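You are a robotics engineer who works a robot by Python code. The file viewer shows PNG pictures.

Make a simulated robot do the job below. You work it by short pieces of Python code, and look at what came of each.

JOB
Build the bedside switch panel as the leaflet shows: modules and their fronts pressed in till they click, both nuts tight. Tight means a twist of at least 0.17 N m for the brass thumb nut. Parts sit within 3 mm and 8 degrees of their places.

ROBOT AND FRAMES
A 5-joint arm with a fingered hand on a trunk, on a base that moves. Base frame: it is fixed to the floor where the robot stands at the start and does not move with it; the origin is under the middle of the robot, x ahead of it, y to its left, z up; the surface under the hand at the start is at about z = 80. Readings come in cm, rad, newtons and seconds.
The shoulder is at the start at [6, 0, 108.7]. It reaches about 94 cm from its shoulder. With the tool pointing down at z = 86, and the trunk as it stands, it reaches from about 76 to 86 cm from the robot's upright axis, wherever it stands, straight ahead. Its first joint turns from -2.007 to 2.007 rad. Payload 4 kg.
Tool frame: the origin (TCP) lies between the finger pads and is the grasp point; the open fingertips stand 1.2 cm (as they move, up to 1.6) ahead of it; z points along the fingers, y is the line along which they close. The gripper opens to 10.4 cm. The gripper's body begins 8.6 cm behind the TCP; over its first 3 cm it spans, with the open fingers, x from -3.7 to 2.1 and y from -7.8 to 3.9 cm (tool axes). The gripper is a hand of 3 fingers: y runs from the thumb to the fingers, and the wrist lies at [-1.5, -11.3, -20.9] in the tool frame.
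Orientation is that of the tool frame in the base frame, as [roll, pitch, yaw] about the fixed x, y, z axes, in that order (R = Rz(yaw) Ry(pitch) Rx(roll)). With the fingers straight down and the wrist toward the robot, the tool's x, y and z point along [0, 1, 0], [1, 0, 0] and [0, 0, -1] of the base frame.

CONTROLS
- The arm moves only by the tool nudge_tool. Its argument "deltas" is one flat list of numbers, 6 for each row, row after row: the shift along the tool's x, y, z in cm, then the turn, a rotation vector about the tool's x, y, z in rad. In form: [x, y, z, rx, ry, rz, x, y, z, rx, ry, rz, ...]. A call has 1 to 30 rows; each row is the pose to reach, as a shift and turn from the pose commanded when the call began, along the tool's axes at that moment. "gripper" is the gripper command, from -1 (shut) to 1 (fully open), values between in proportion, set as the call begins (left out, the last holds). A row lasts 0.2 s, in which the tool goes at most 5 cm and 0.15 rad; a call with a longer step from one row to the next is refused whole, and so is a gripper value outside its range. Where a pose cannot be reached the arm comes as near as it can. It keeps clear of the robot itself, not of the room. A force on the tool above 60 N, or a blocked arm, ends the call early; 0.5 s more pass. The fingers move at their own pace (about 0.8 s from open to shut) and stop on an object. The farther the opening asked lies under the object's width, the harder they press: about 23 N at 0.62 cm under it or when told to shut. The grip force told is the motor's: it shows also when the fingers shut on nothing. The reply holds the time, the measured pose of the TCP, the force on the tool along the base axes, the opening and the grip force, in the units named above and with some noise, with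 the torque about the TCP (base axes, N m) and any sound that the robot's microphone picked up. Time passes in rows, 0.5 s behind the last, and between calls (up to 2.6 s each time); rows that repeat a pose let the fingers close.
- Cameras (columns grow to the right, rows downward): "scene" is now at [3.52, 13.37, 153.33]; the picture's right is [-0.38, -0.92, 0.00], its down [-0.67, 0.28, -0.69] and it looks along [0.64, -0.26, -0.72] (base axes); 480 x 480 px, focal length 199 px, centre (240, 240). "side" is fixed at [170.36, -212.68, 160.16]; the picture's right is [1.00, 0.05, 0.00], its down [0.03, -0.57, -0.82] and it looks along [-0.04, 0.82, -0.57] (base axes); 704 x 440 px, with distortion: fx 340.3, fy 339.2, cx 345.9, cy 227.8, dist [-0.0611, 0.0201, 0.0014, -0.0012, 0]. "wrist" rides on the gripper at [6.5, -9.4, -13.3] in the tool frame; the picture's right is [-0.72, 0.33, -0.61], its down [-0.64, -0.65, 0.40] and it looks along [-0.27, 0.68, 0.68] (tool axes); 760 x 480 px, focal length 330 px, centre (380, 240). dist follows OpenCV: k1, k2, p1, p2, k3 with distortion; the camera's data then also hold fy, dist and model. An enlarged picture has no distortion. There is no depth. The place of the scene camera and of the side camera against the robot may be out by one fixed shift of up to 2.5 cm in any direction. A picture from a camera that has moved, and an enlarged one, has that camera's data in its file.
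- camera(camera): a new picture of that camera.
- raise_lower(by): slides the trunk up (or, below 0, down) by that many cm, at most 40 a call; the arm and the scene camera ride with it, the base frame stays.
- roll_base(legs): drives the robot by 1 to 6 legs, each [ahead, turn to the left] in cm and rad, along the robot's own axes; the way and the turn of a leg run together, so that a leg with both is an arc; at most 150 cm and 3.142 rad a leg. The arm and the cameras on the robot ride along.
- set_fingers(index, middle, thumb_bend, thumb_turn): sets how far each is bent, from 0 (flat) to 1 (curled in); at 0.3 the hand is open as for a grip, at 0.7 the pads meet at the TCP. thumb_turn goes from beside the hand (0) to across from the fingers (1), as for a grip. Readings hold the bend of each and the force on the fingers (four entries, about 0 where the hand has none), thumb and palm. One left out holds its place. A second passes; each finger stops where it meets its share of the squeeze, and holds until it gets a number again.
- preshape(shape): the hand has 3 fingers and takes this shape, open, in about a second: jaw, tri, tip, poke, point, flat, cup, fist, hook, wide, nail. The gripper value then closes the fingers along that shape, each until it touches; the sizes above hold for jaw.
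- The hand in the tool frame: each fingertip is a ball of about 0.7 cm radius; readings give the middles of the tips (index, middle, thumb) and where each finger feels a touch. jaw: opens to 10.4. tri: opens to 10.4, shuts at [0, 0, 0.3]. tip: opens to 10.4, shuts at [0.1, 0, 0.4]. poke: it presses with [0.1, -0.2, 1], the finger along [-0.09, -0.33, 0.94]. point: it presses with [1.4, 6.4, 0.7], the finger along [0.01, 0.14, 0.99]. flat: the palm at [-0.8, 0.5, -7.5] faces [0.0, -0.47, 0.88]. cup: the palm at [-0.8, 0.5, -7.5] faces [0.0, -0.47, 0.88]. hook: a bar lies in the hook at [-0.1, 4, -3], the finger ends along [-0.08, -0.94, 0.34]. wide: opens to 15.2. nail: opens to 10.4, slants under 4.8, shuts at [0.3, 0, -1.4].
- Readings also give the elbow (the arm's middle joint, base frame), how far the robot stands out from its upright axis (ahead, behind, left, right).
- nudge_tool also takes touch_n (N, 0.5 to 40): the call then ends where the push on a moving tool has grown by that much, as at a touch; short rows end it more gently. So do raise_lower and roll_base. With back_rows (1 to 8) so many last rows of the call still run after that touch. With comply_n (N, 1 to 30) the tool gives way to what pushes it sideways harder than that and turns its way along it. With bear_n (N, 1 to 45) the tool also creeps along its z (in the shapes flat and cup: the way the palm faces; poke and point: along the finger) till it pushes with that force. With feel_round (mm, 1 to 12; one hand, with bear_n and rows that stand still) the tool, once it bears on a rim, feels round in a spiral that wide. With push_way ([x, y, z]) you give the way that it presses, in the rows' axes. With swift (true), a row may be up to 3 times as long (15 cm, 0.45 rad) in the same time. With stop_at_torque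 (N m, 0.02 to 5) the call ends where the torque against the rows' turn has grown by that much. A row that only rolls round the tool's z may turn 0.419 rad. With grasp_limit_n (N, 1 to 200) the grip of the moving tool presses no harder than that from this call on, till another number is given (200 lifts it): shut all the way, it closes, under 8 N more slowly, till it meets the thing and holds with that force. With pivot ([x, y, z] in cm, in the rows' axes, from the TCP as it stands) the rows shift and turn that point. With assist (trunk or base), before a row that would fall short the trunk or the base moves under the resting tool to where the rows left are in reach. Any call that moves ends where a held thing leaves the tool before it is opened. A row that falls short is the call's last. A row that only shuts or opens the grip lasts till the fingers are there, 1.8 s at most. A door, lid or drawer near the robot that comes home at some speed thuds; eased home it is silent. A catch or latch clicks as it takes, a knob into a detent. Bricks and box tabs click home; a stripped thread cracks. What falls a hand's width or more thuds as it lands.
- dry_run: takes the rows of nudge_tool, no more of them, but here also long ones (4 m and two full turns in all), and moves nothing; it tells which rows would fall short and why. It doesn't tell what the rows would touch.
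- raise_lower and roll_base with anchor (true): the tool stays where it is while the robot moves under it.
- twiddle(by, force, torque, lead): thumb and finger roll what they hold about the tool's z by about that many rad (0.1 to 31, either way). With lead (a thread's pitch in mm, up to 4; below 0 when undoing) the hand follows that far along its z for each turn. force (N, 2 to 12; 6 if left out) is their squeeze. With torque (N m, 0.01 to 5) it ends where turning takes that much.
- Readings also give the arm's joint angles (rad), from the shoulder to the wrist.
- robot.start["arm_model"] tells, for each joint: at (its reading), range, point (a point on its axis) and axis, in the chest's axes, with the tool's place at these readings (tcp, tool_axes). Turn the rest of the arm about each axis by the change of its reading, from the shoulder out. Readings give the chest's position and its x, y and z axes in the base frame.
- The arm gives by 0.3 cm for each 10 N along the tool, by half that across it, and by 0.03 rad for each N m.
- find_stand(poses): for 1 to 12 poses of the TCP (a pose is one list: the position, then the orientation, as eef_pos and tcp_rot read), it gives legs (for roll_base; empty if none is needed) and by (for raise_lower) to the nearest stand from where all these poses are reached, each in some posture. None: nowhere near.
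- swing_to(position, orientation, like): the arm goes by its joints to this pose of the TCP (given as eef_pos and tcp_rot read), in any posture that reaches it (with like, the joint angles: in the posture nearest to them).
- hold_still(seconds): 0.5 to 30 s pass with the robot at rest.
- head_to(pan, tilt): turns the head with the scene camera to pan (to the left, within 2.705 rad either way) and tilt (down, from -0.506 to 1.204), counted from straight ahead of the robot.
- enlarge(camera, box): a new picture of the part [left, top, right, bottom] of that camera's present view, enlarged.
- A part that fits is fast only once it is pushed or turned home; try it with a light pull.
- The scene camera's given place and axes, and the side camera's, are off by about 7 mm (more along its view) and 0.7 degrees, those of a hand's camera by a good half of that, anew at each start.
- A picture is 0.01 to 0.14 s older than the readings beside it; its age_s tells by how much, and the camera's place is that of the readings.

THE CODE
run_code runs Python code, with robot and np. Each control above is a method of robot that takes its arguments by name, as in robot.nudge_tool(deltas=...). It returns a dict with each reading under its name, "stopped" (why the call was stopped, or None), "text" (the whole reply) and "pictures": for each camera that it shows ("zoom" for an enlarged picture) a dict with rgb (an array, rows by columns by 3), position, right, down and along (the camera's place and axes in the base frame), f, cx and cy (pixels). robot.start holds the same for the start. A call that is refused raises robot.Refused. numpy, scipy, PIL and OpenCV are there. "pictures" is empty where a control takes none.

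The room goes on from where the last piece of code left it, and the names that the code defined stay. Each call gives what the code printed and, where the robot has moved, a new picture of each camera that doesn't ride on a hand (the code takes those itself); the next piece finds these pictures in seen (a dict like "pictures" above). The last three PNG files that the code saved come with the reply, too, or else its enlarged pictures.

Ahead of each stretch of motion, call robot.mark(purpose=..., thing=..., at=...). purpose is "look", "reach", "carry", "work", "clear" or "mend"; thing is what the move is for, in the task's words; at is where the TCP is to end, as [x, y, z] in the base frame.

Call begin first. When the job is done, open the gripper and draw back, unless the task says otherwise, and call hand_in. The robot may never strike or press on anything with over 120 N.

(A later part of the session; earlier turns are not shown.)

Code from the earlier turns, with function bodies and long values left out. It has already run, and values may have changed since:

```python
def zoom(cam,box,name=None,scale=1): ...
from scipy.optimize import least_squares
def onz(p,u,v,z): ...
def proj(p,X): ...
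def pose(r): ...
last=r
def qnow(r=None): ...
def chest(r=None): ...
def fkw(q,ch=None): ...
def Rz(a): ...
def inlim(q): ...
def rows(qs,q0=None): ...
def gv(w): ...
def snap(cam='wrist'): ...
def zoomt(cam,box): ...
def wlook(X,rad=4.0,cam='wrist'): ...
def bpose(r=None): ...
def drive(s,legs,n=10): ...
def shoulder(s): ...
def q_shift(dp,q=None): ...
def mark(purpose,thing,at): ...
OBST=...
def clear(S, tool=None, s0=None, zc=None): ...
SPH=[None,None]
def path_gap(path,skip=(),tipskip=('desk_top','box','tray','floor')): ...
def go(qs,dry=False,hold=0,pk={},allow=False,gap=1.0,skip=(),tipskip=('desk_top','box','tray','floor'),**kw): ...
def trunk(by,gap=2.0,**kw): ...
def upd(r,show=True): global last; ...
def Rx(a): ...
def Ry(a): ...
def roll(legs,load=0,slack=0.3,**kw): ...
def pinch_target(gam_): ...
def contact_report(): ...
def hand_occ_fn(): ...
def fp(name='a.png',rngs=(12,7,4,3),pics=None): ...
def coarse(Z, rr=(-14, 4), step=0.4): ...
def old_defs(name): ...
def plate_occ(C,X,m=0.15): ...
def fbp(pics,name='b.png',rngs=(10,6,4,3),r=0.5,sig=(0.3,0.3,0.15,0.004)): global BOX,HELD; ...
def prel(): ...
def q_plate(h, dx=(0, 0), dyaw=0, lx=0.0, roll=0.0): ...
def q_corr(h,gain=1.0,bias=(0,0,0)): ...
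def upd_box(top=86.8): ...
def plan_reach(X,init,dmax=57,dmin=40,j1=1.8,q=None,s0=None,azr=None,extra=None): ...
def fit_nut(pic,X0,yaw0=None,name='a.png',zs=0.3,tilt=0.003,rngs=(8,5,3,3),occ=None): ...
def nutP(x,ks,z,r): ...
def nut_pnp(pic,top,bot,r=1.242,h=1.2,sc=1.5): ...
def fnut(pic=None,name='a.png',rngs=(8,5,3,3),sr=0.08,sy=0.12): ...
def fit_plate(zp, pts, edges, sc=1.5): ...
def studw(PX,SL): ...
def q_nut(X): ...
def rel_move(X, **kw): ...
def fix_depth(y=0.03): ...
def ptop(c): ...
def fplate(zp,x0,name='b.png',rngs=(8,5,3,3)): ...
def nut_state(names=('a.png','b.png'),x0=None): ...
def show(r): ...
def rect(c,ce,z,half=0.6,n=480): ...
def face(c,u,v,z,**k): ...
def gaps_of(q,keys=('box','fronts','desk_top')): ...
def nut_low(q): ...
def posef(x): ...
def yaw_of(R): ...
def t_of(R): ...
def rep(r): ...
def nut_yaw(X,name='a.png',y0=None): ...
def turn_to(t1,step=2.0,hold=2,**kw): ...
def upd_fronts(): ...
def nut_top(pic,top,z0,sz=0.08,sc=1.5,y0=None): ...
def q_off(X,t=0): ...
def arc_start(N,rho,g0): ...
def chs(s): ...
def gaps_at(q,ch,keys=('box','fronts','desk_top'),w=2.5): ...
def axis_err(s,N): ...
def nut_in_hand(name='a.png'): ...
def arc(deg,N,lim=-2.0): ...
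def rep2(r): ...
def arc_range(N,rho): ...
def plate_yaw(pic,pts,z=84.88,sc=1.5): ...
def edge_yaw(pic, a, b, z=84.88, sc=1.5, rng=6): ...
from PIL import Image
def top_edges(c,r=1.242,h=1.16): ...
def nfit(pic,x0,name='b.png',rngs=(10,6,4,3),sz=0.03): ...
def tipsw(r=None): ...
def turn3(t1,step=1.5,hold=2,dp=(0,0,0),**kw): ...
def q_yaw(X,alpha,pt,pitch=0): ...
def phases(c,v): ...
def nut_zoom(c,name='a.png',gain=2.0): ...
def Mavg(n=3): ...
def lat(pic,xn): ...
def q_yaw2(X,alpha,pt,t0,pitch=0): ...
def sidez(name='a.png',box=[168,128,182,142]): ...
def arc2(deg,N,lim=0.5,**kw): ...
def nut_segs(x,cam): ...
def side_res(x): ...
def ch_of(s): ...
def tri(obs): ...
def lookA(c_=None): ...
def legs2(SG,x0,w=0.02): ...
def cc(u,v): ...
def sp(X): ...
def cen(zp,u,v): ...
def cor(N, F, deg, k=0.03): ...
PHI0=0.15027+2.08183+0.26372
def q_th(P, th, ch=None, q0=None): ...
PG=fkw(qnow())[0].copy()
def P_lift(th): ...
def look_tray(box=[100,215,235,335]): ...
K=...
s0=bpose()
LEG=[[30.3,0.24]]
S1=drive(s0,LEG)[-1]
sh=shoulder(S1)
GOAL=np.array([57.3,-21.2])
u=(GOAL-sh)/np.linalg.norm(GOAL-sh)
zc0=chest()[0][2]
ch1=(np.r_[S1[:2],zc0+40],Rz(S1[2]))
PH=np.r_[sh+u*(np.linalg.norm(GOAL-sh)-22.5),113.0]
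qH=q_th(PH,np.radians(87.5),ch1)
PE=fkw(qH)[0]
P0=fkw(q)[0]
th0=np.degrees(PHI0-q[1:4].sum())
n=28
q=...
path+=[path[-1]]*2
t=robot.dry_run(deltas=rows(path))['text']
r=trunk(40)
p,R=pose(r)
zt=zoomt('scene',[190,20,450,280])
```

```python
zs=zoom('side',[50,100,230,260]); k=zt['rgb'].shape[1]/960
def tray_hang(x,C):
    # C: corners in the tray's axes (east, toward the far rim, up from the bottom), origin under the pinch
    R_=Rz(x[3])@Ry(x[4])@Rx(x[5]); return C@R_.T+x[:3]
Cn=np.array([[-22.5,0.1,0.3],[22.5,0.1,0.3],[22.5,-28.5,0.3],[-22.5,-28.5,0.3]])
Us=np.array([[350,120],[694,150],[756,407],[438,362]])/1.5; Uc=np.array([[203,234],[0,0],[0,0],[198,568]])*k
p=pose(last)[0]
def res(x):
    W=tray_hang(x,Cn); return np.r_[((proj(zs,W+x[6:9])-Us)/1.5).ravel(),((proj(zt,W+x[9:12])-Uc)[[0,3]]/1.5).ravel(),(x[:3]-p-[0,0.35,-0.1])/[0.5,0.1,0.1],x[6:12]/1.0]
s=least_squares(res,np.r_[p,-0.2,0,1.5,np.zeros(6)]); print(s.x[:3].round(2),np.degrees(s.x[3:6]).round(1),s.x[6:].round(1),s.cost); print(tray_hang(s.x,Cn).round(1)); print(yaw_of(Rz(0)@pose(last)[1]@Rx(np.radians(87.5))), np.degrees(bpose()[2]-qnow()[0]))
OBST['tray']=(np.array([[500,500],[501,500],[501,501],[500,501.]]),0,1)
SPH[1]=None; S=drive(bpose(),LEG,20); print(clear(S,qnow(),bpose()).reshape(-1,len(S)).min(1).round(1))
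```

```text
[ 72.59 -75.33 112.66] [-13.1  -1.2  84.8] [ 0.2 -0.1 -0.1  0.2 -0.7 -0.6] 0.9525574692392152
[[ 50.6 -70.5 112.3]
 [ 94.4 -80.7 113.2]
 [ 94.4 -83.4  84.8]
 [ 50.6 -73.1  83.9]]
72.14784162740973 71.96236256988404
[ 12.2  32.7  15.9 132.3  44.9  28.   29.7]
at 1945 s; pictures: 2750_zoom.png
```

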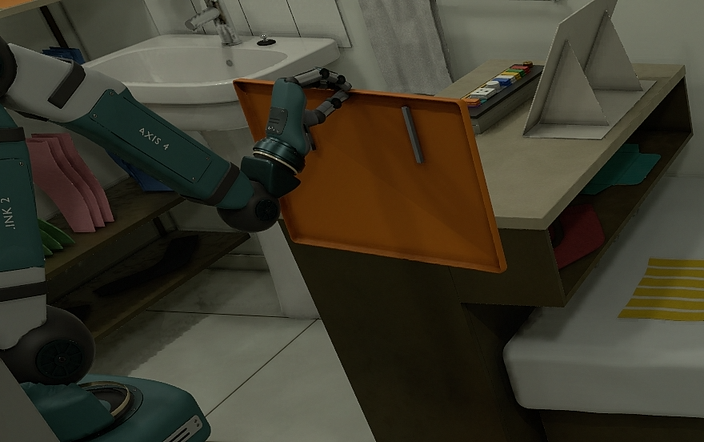

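```python
assert pose(last)[0][2]>112
r=roll(LEG,load=4.4,touch_n=8); rep2(r)
z1=look_tray([50,70,230,230])
zt=zoomt('scene',[190,20,450,280]); Image.fromarray(np.clip(zt['rgb']*1.5,0,255).astype(np.uint8)).resize((960,960),Image.LANCZOS).save('c.png')
```

```text
t1951 p[56.4, -43.87, 112.85] F[-0.6, 0.6, -5.3] w0.00 g14 touch: [[0.7, -0.06, 0.43], [-1.02, -0.01, 0.25], [0.03, -0.41, 0.32]]
base [  55.09 -102.43] 101.0 planned [  55.15 -102.08] 101.0 read [55.15, -102.62, 1.764]
   F [-0.6, 0.6, -5.3] mean None M [-0.01, 0.01, 0.03] ff [7.5, 2.6, 0.0, 0.0, 15.0, 0.0] [[0.79, 0.28, 0.37], [-1.1, 0.51, 0.35], [0.05, -0.87, 0.27]] [[0.7, -0.06, 0.43], [-1.02, -0.01, 0.25], [0.03, -0.41, 0.32]]
at 1951 s; pictures: scene, side, a.png, b.png, c.png
```

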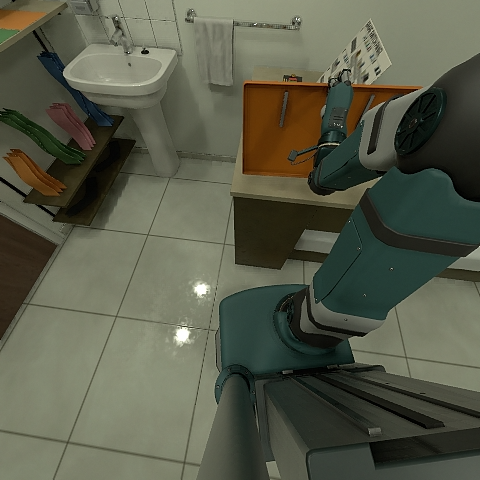

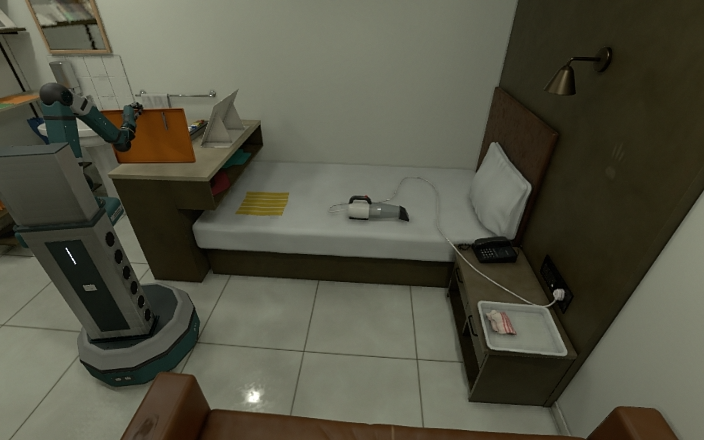

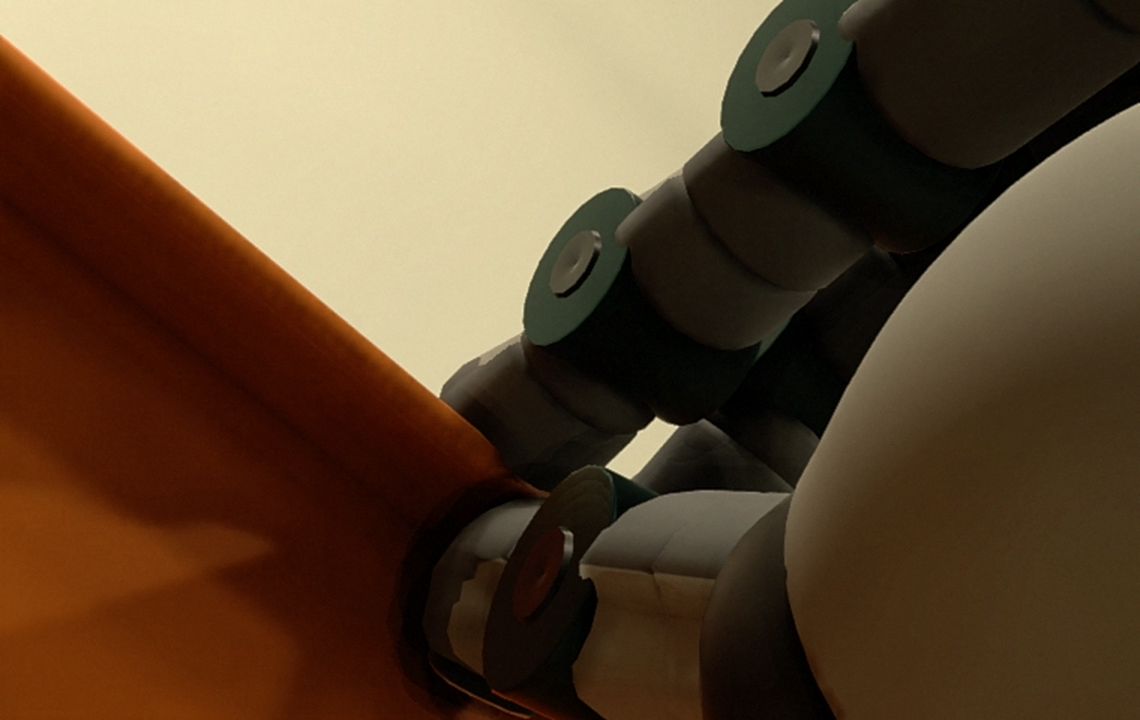

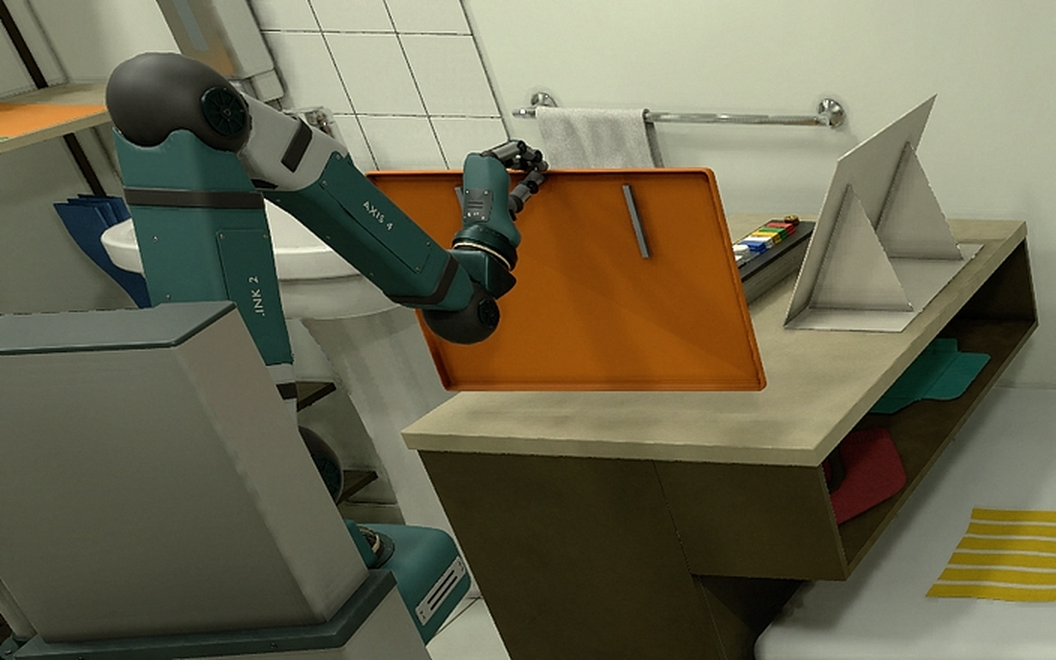

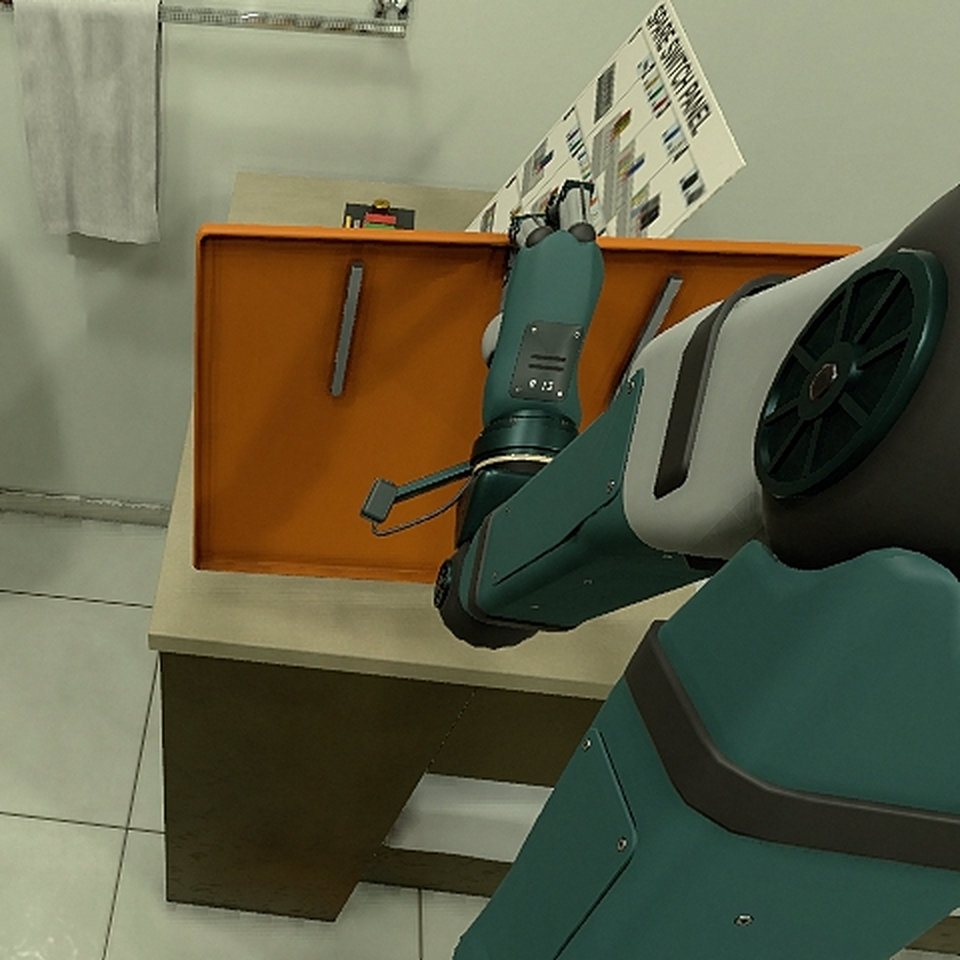

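```python
q=qnow(); P0=fkw(q)[0]; path=[]
for i,z in enumerate(np.r_[112.4,111.6,110.8,110.1,np.arange(109.6,108.2,-0.15)]):
    q=q_th([56.4,-43.9,z],np.radians(max(85.5,87.5-0.5*(i+1))),q0=q); assert inlim(q); path.append(q)
assert 'every row is in reach' in robot.dry_run(deltas=rows(path))['text']
r=upd(robot.nudge_tool(deltas=rows(path),touch_n=2.8)); rep2(r)
z1=look_tray([50,70,230,230])
f=snap('wrist'); Image.fromarray(np.clip(f['rgb']*1.5,0,255).astype(np.uint8)).resize((1140,720),Image.LANCZOS).save('c.png')
```

```text
t1954 p[56.6, -43.88, 109.03] F[-0.3, 0.5, -3.4] w0.00 g14 touch: [[0.44, -0.05, 0.43], [-1.1, 0.0, 0.43], [0.02, -0.32, 0.33]] stopped: stopped in row 11: the force on the tool changed by as much as was asked; the commanded pose now lies on the r
   F [-0.3, 0.5, -3.4] mean None M [0.02, 0.0, -0.01] ff [8.7, 2.9, 0.1, 0.0, 15.3, 0.0] [[0.55, 0.32, 0.4], [-1.08, 0.52, 0.41], [0.02, -0.72, 0.31]] [[0.44, -0.05, 0.43], [-1.1, 0.0, 0.43], [0.02, -0.32, 0.33]]
at 1954 s; pictures: scene, side, a.png, b.png, c.png
```

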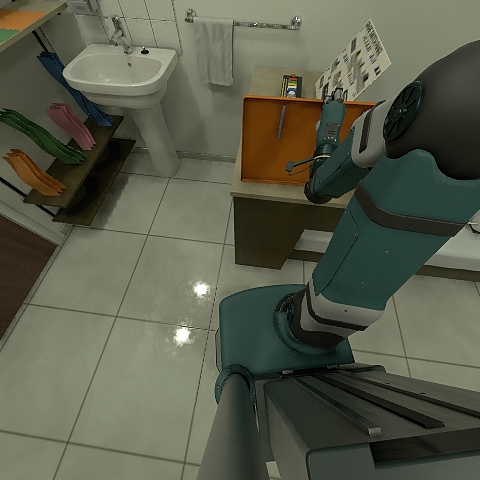

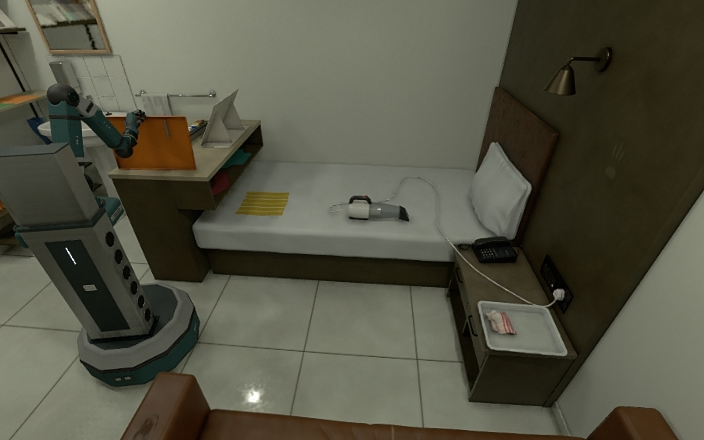

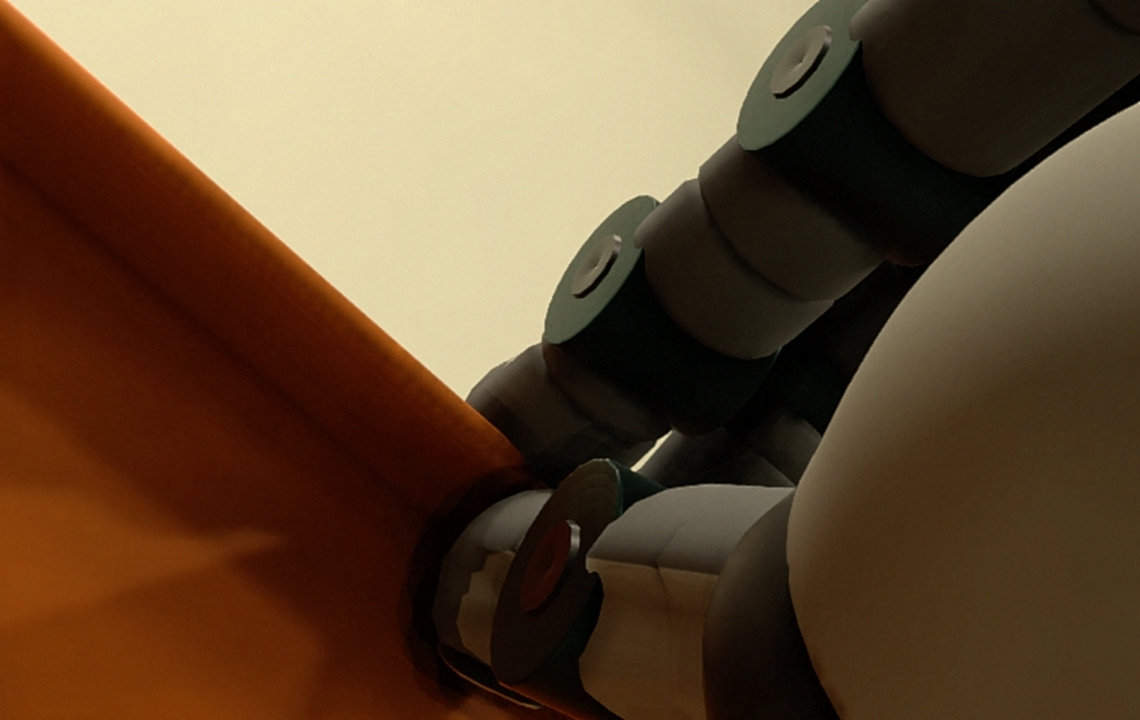

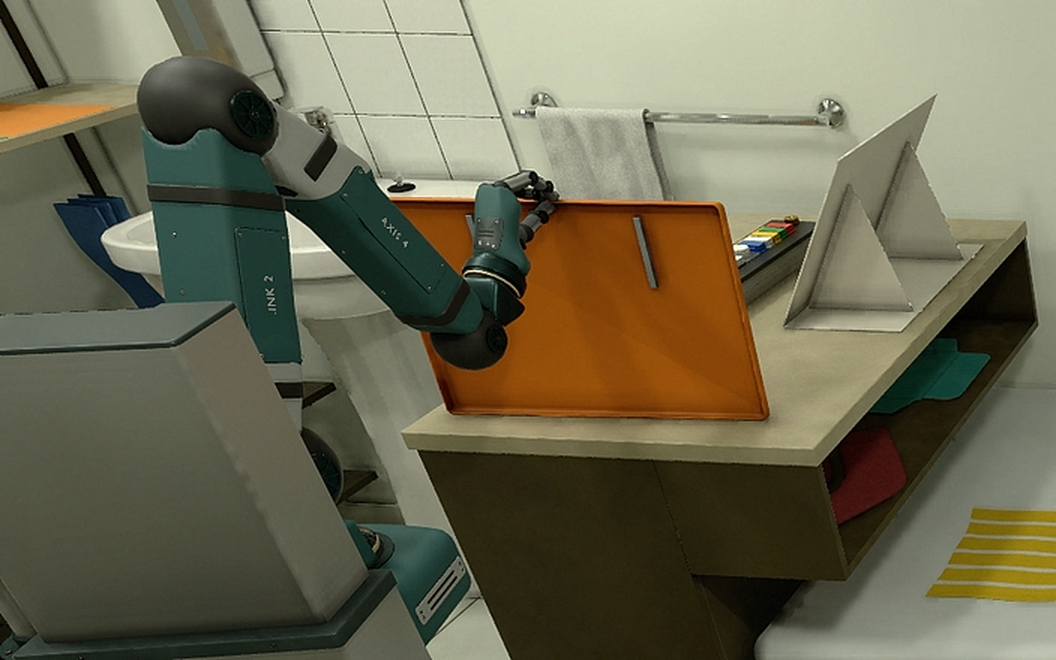

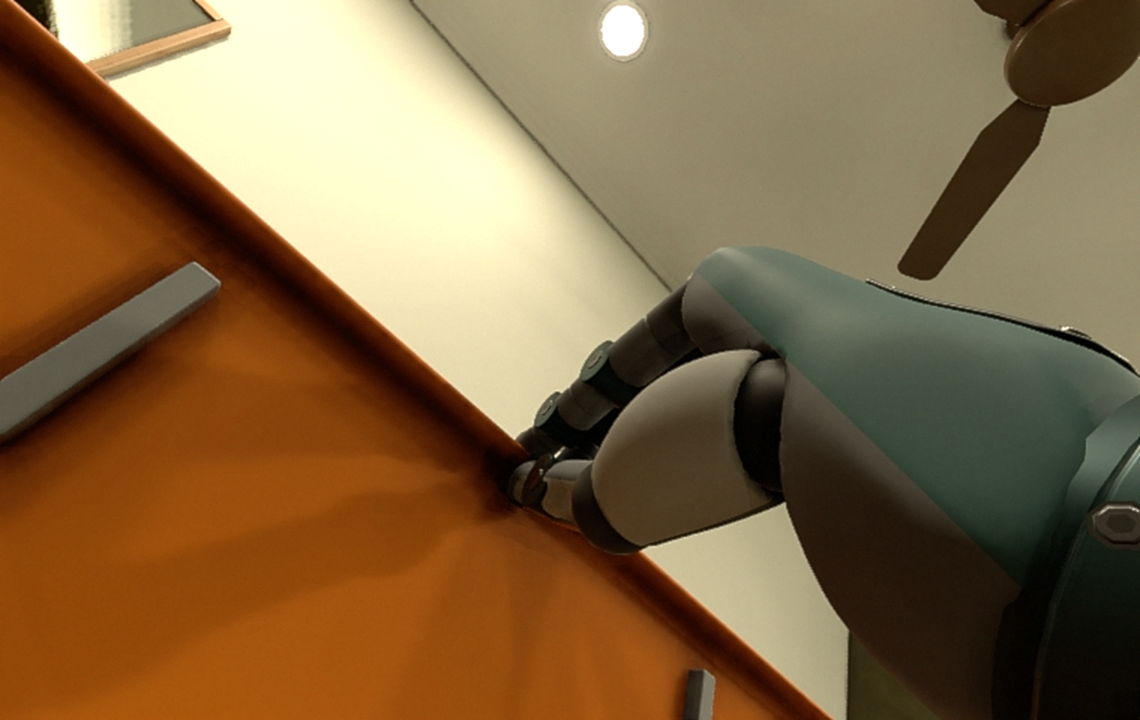

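```python
last['stopped']=None
zs=zoom('side',[50,70,230,230]); print('lower edge',onz(zs,452/1.5,415/1.5,80.1).round(1),onz(zs,766/1.5,420/1.5,80.1).round(1),'desk',onz(zs,402/1.5,432/1.5,80).round(1),onz(zs,816/1.5,449/1.5,80).round(1))
q=qnow(); P0=fkw(q)[0]; th0=np.degrees(PHI0-q[1:4].sum()); DD=P0[2]-80.0-0.03; dl=2.9; yp=P0[1]-DD*np.cos(np.radians(84.7+dl)); print(P0,th0,DD,yp)
def P_lay(t): a=np.radians(t+dl); return np.array([56.5,min(yp+DD*np.cos(a),-21.3),80+DD*np.sin(a)])
ths=np.r_[84.2,83,81.3,np.arange(79,36,-2.6),35,33.3,32.3,32,32,32]; path=[]
for t in ths: q=q_th(P_lay(t),np.radians(t+0.8*np.clip((t-70)/15,0,1)),q0=q); assert inlim(q); path.append(q)
print(len(path),path_gap(path),P_lay(32))
t=robot.dry_run(deltas=rows(path))['text']; assert 'every row is in reach' in t,t
r=upd(robot.nudge_tool(deltas=rows(path))); rep2(r)
z1=look_tray([90,90,250,200])
f=snap('wrist'); Image.fromarray(np.clip(f['rgb']*1.5,0,255).astype(np.uint8)).resize((1140,720),Image.LANCZOS).save('c.png')
```

```text
lower edge [ 34.  -46.1  80.1] [ 78.5 -45.5  80.1] desk [ 30.3 -51.6  80. ] [ 88.8 -53.8  80. ]
[ 56.6  -43.88 109.03] 85.18851089564106 29.0 -45.09439395814679
26 (13.3, 'leaf2', 'middle') [ 56.5   -21.31   96.592]
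t1960 p[56.31, -21.18, 96.7] F[-0.06, 0.33, -2.09] w0.00 g14 touch: [[0.63, -0.03, 0.41], [-1.05, 0.14, 0.34], [-0.03, -0.19, 0.3]]
   F [-0.6, -0.1, -2.7] mean [-0.06, 0.33, -2.09] M [0.03, -0.01, -0.02] ff [8.9, 4.8, 0.0, 0.0, 14.1, 0.1] [[0.62, 0.41, 0.52], [-1.1, 0.59, 0.42], [0.02, -0.72, 0.28]] [[0.63, -0.03, 0.41], [-1.05, 0.14, 0.34], [-0.03, -0.19, 0.3]]
at 1960 s; pictures: scene, side, a.png, b.png, c.png
```

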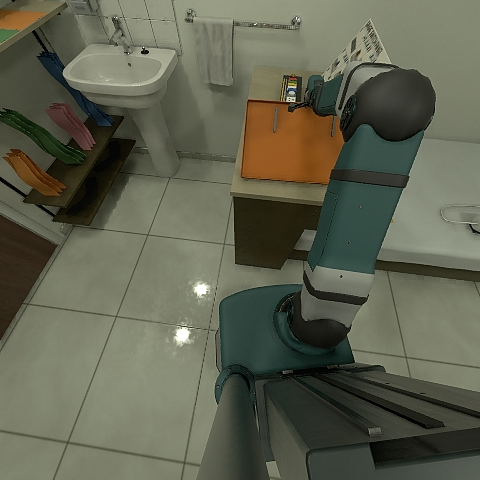

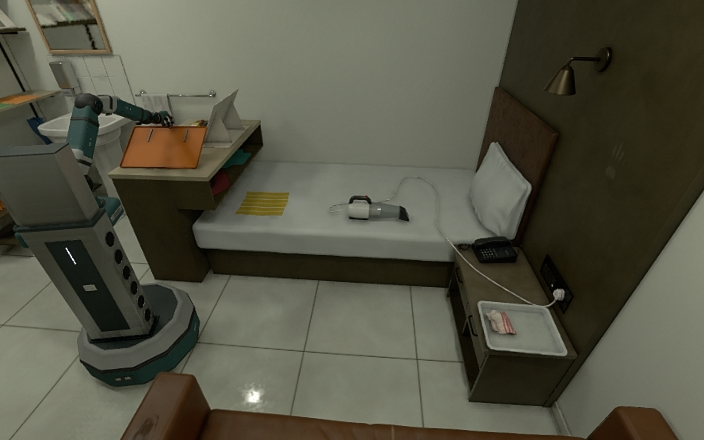

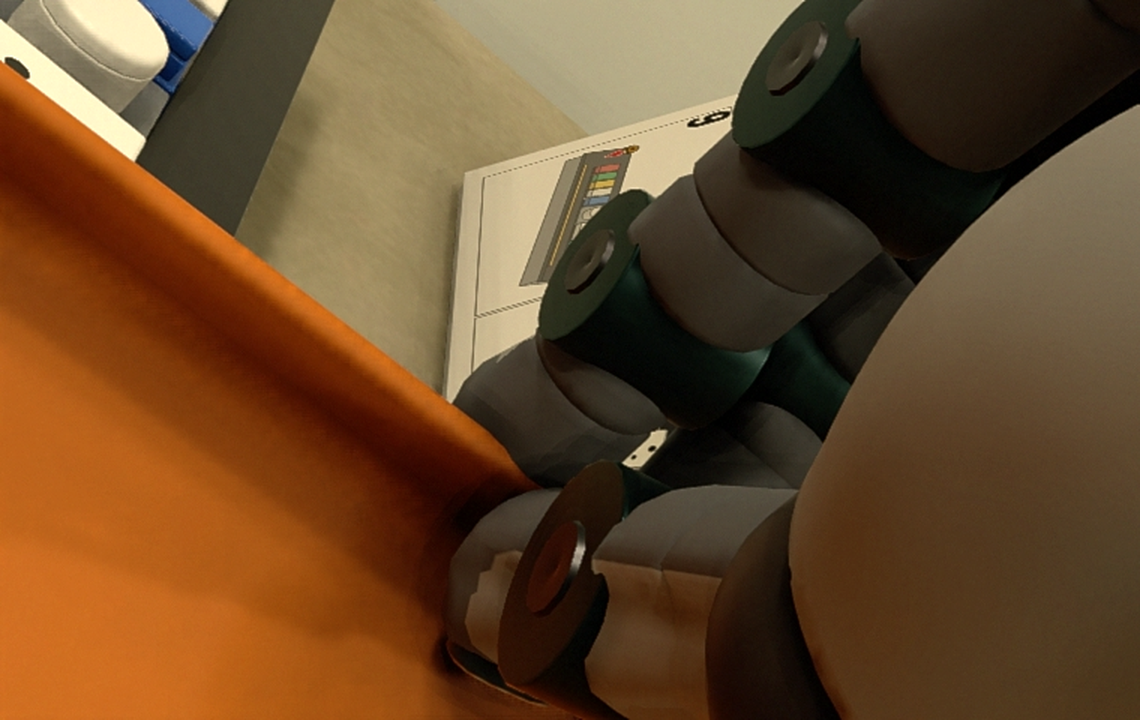

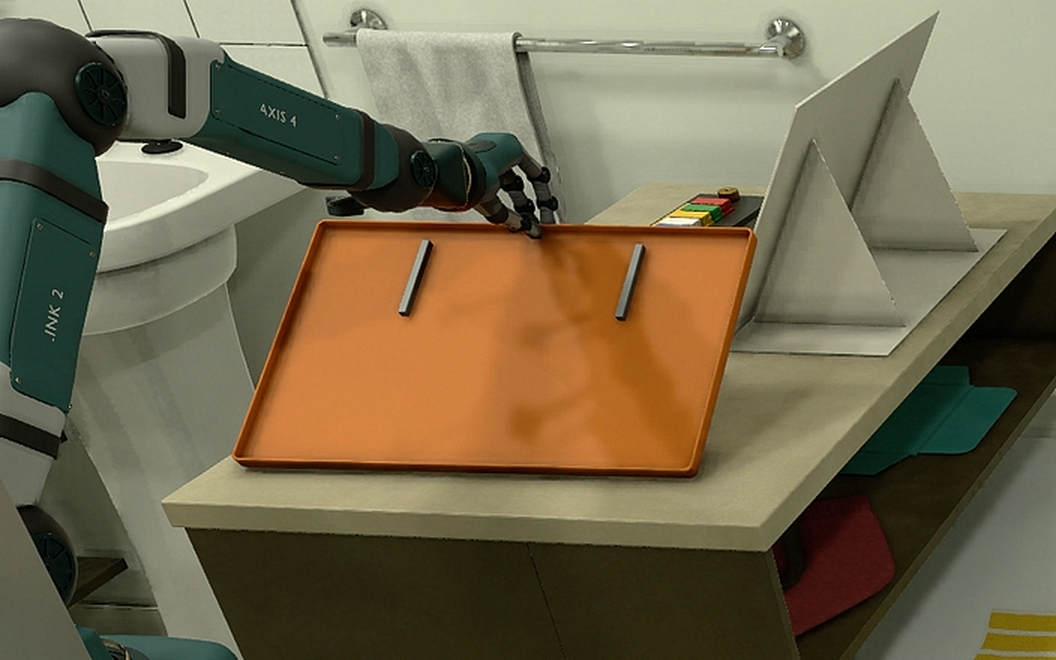

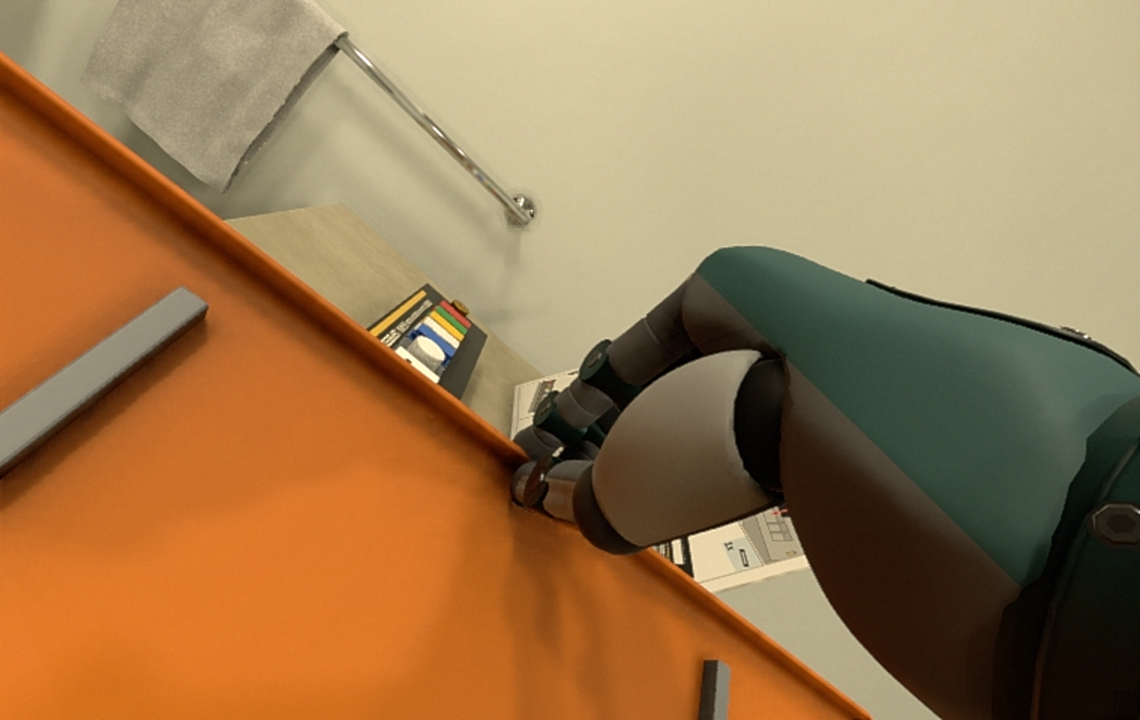

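```python
q=qnow(); P0=fkw(q)[0]
def P_lay2(t): a=np.radians(t+dl); s=np.clip((32-t)/14,0,1); return np.array([P0[0]+(56.7-P0[0])*s,P0[1]+(-20.5-P0[1])*s,80.08+DD*np.sin(a)])
ths=np.r_[31.3,30,np.arange(28,5,-2.3),3.3,2.1,1.2,0.6,0.2,0,0,0]; path=[]
for t in ths: q=q_th(P_lay2(t),np.radians(t),q0=q); assert inlim(q); path.append(q)
print(len(path),path_gap(path,skip=('desk_top',)),P_lay2(0),q)
t=robot.dry_run(deltas=rows(path))['text']; assert 'every row is in reach' in t,t
r=upd(robot.nudge_tool(deltas=rows(path))); rep2(r)
z1=look_tray([90,90,250,200])
f=snap('wrist'); Image.fromarray(np.clip(f['rgb']*1.5,0,255).astype(np.uint8)).resize((1140,720),Image.LANCZOS).save('c.png')
```

```text
20 (3.0, 'box', 'knI') [ 56.7   -20.5    81.547] [0.246 0.993 0.97  0.533 0.   ]
t1964 p[56.67, -20.65, 81.71] F[0.05, 1.07, 1.11] w0.00 g14 touch: [[0.61, -0.07, 0.49], [-1.12, 0.14, 0.4], [0.01, -0.32, 0.27]]
   F [0.3, 1.6, 1.9] mean [0.05, 1.07, 1.11] M [0.02, 0.0, 0.03] ff [9.4, 5.3, 0.0, 0.0, 13.3, 0.0] [[0.62, 0.41, 0.52], [-1.1, 0.59, 0.42], [-0.01, -0.78, 0.29]] [[0.61, -0.07, 0.49], [-1.12, 0.14, 0.4], [0.01, -0.32, 0.27]]
at 1964 s; pictures: scene, side, a.png, b.png, c.png
```

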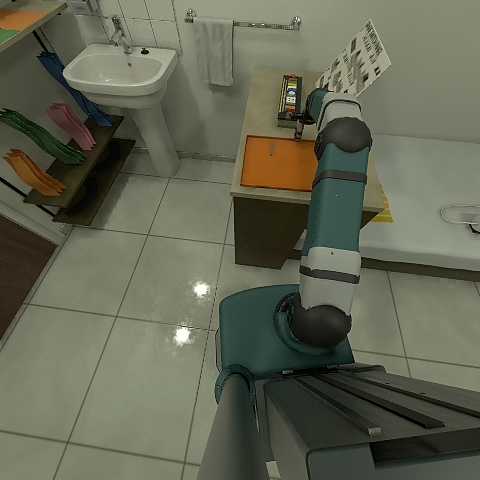

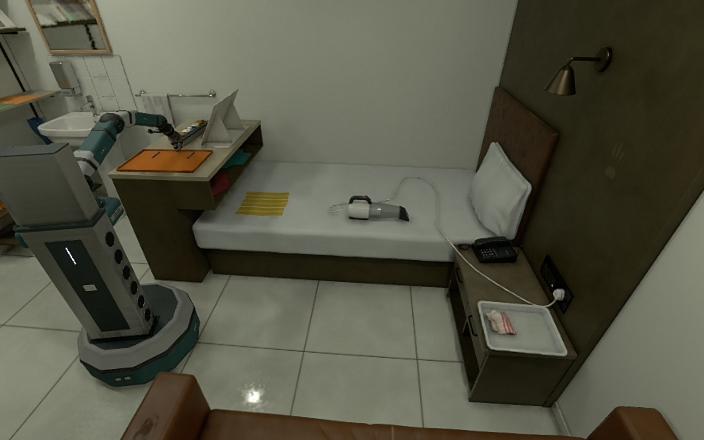

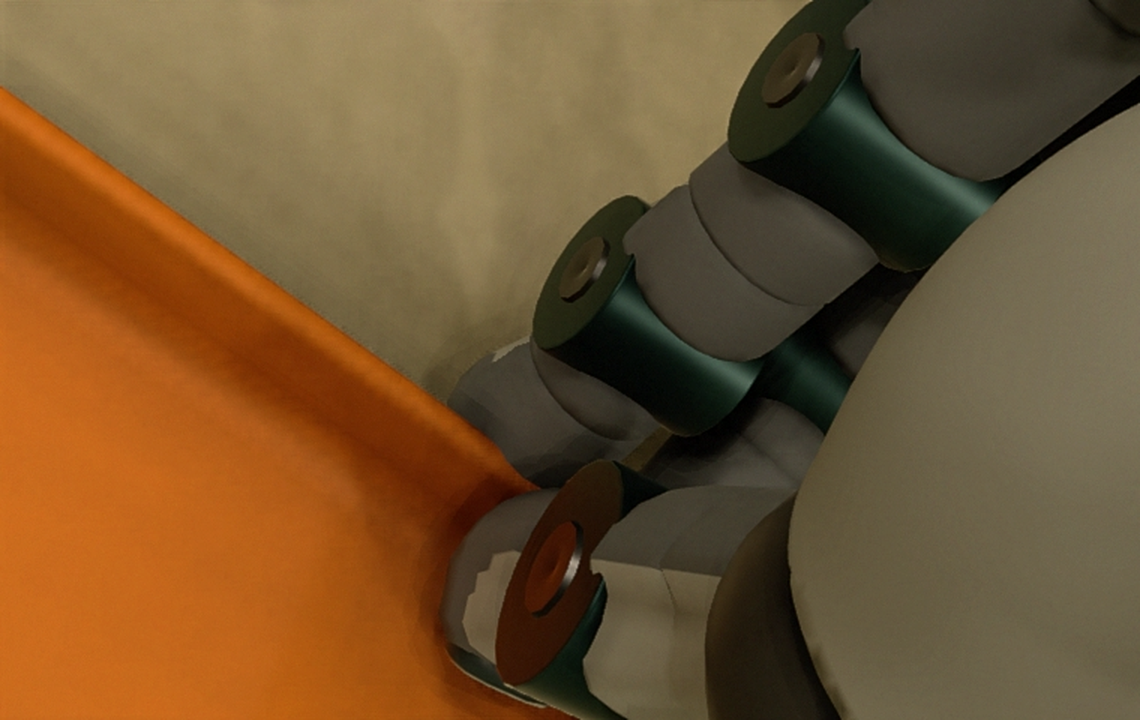

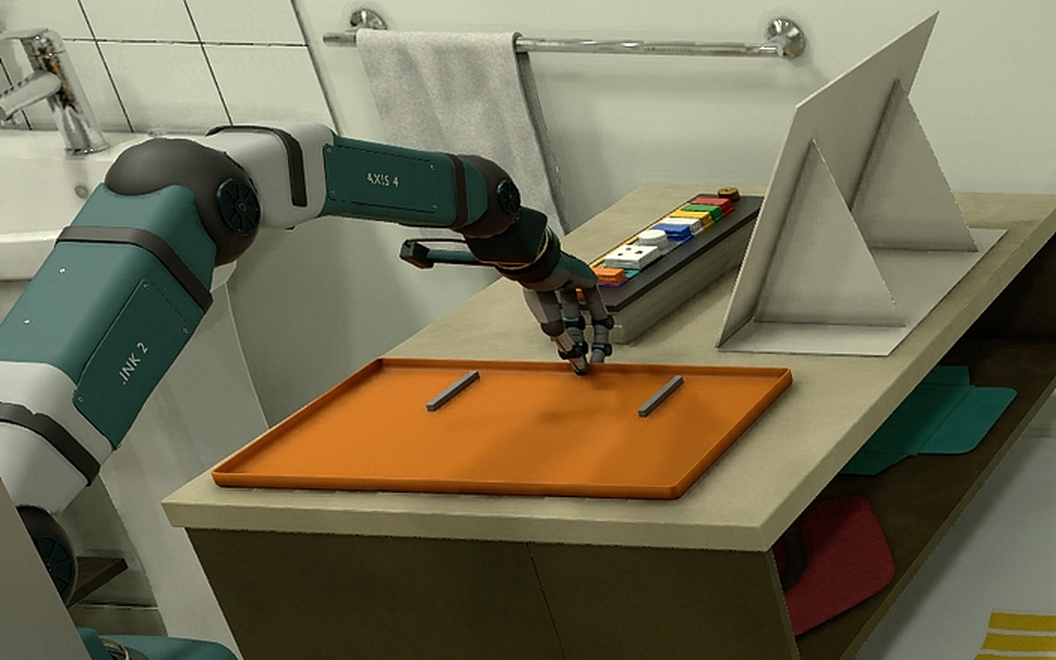

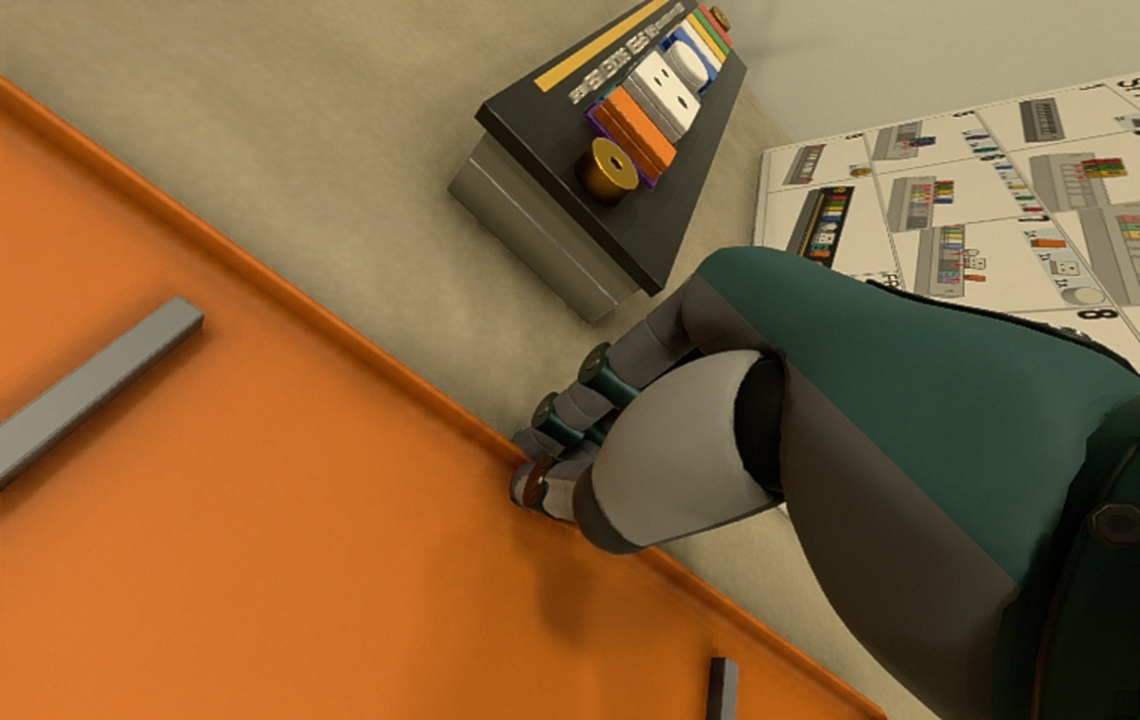

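```python
zs=zoom('side',[90,90,250,200])
for n,(u,v) in dict(SW=(211,473),SE=(680,487),NE=(793,369),NW=(382,357)).items(): print(n,onz(zs,u/1.5,v/1.5,81.55).round(1))
a=np.asarray(robot.start['pictures']['side']['rgb']); b=np.asarray(snap('side')['rgb'])
cr=lambda x:np.asarray(Image.fromarray(np.clip(x[80:200,90:280]*1.4,0,255).astype(np.uint8)).resize((950,600),Image.LANCZOS))
Image.fromarray(np.vstack([cr(a),cr(b)])).save('a.png')
Image.fromarray(np.clip(np.abs(a.astype(int)-b.astype(int))*3,0,255).astype(np.uint8)).resize((1408,880)).save('b.png')
```

```text
SW [ 33.7 -48.5  81.6]
SE [ 79.4 -49.3  81.6]
NE [ 79.2 -20.3  81.6]
NW [ 33.9 -19.2  81.6]
at 1964 s; pictures: a.png, b.png
```

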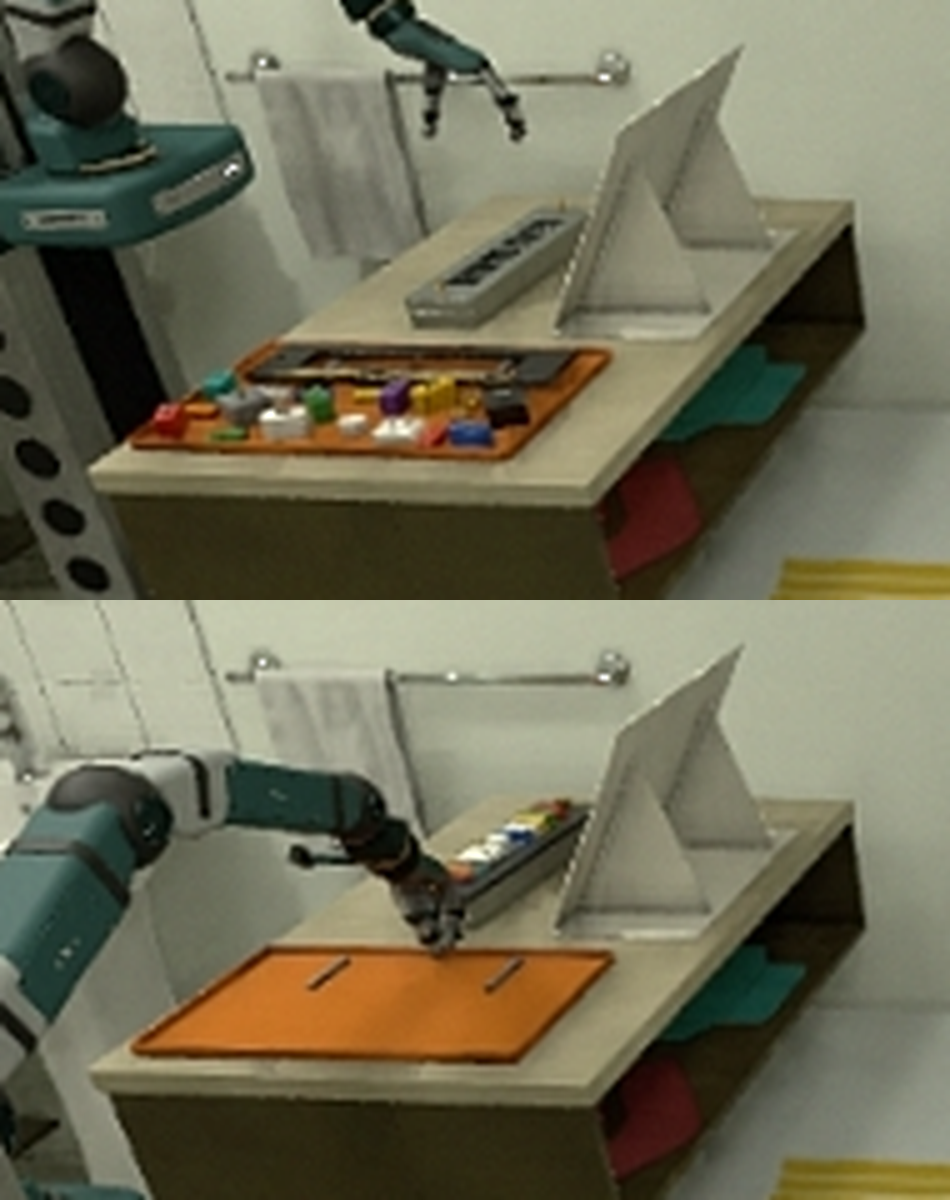

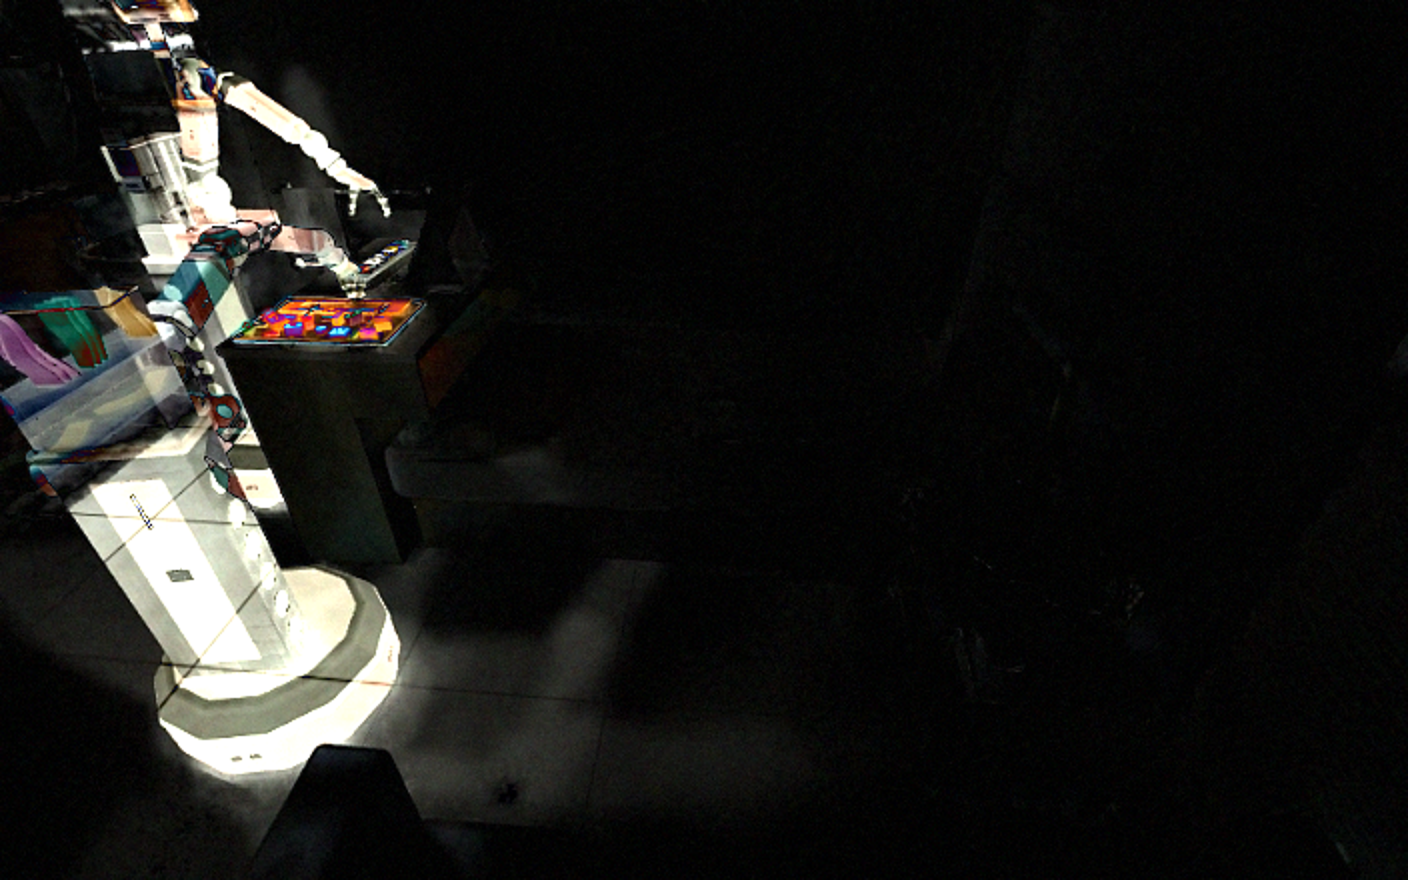

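```python
mark('clear','tray',[55.7,-47,104])
q0=qnow(); path=[q0,q0,q0,q_shift([0,0,0.4]),q_shift([0,0,1.6]),q_shift([0,-0.3,3.4]),q_shift([0,-1.2,5.4]),q_shift([0,-2.4,7.2])]
assert 'every row is in reach' in robot.dry_run(deltas=rows(path))['text']
r=upd(robot.nudge_tool(deltas=rows(path),gripper=gv(2.0))); rep2(r)
assert not r['stopped'] and pose(r)[0][2]>88 and abs(r['contact_force'][2])<1.5
fA=snap('wrist'); zB=wlook([52.5,-9.9,85.5],rad=6); Image.fromarray(np.clip(zB['rgb']*1.6,0,255).astype(np.uint8)).resize((1140,720),Image.LANCZOS).save('a.png')
r=go([q_th([55.7,-47,104],0)],gripper=1); rep2(r)
zs=zoom('side',[160,108,215,156]); Image.fromarray(np.clip(zs['rgb']*1.6,0,255).astype(np.uint8)).resize((1408,880),Image.LANCZOS).save('b.png')
f=snap('wrist'); Image.fromarray(np.clip(f['rgb']*1.5,0,255).astype(np.uint8)).resize((1520,960),Image.LANCZOS).save('c.png')
```

```text
t1967 p[56.68, -22.93, 88.87] F[0.2, 0.2, -0.3] w1.99 g0
   F [0.2, 0.2, -0.3] mean None M [0.04, -0.02, -0.02] ff [0.0, 0.1, 0.0, 0.1, 0.0, 0.0] [[0.59, 1.64, 0.42], [-1.03, 1.66, 0.41], [-0.02, -1.85, 0.28]] None
t1969 p[55.82, -47.09, 104.0] F[0.6, 0.0, -0.8] w10.27 g0
   F [0.6, 0.0, -0.8] mean None M [-0.01, 0.02, 0.01] ff [0.0, 0.1, 0.0, 0.0, 0.0, 0.1] [[0.59, 5.41, 0.37], [-1.05, 5.92, 0.39], [-0.01, -5.97, 0.2]] None
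at 1969 s; pictures: scene, side, a.png, b.png, c.png
```

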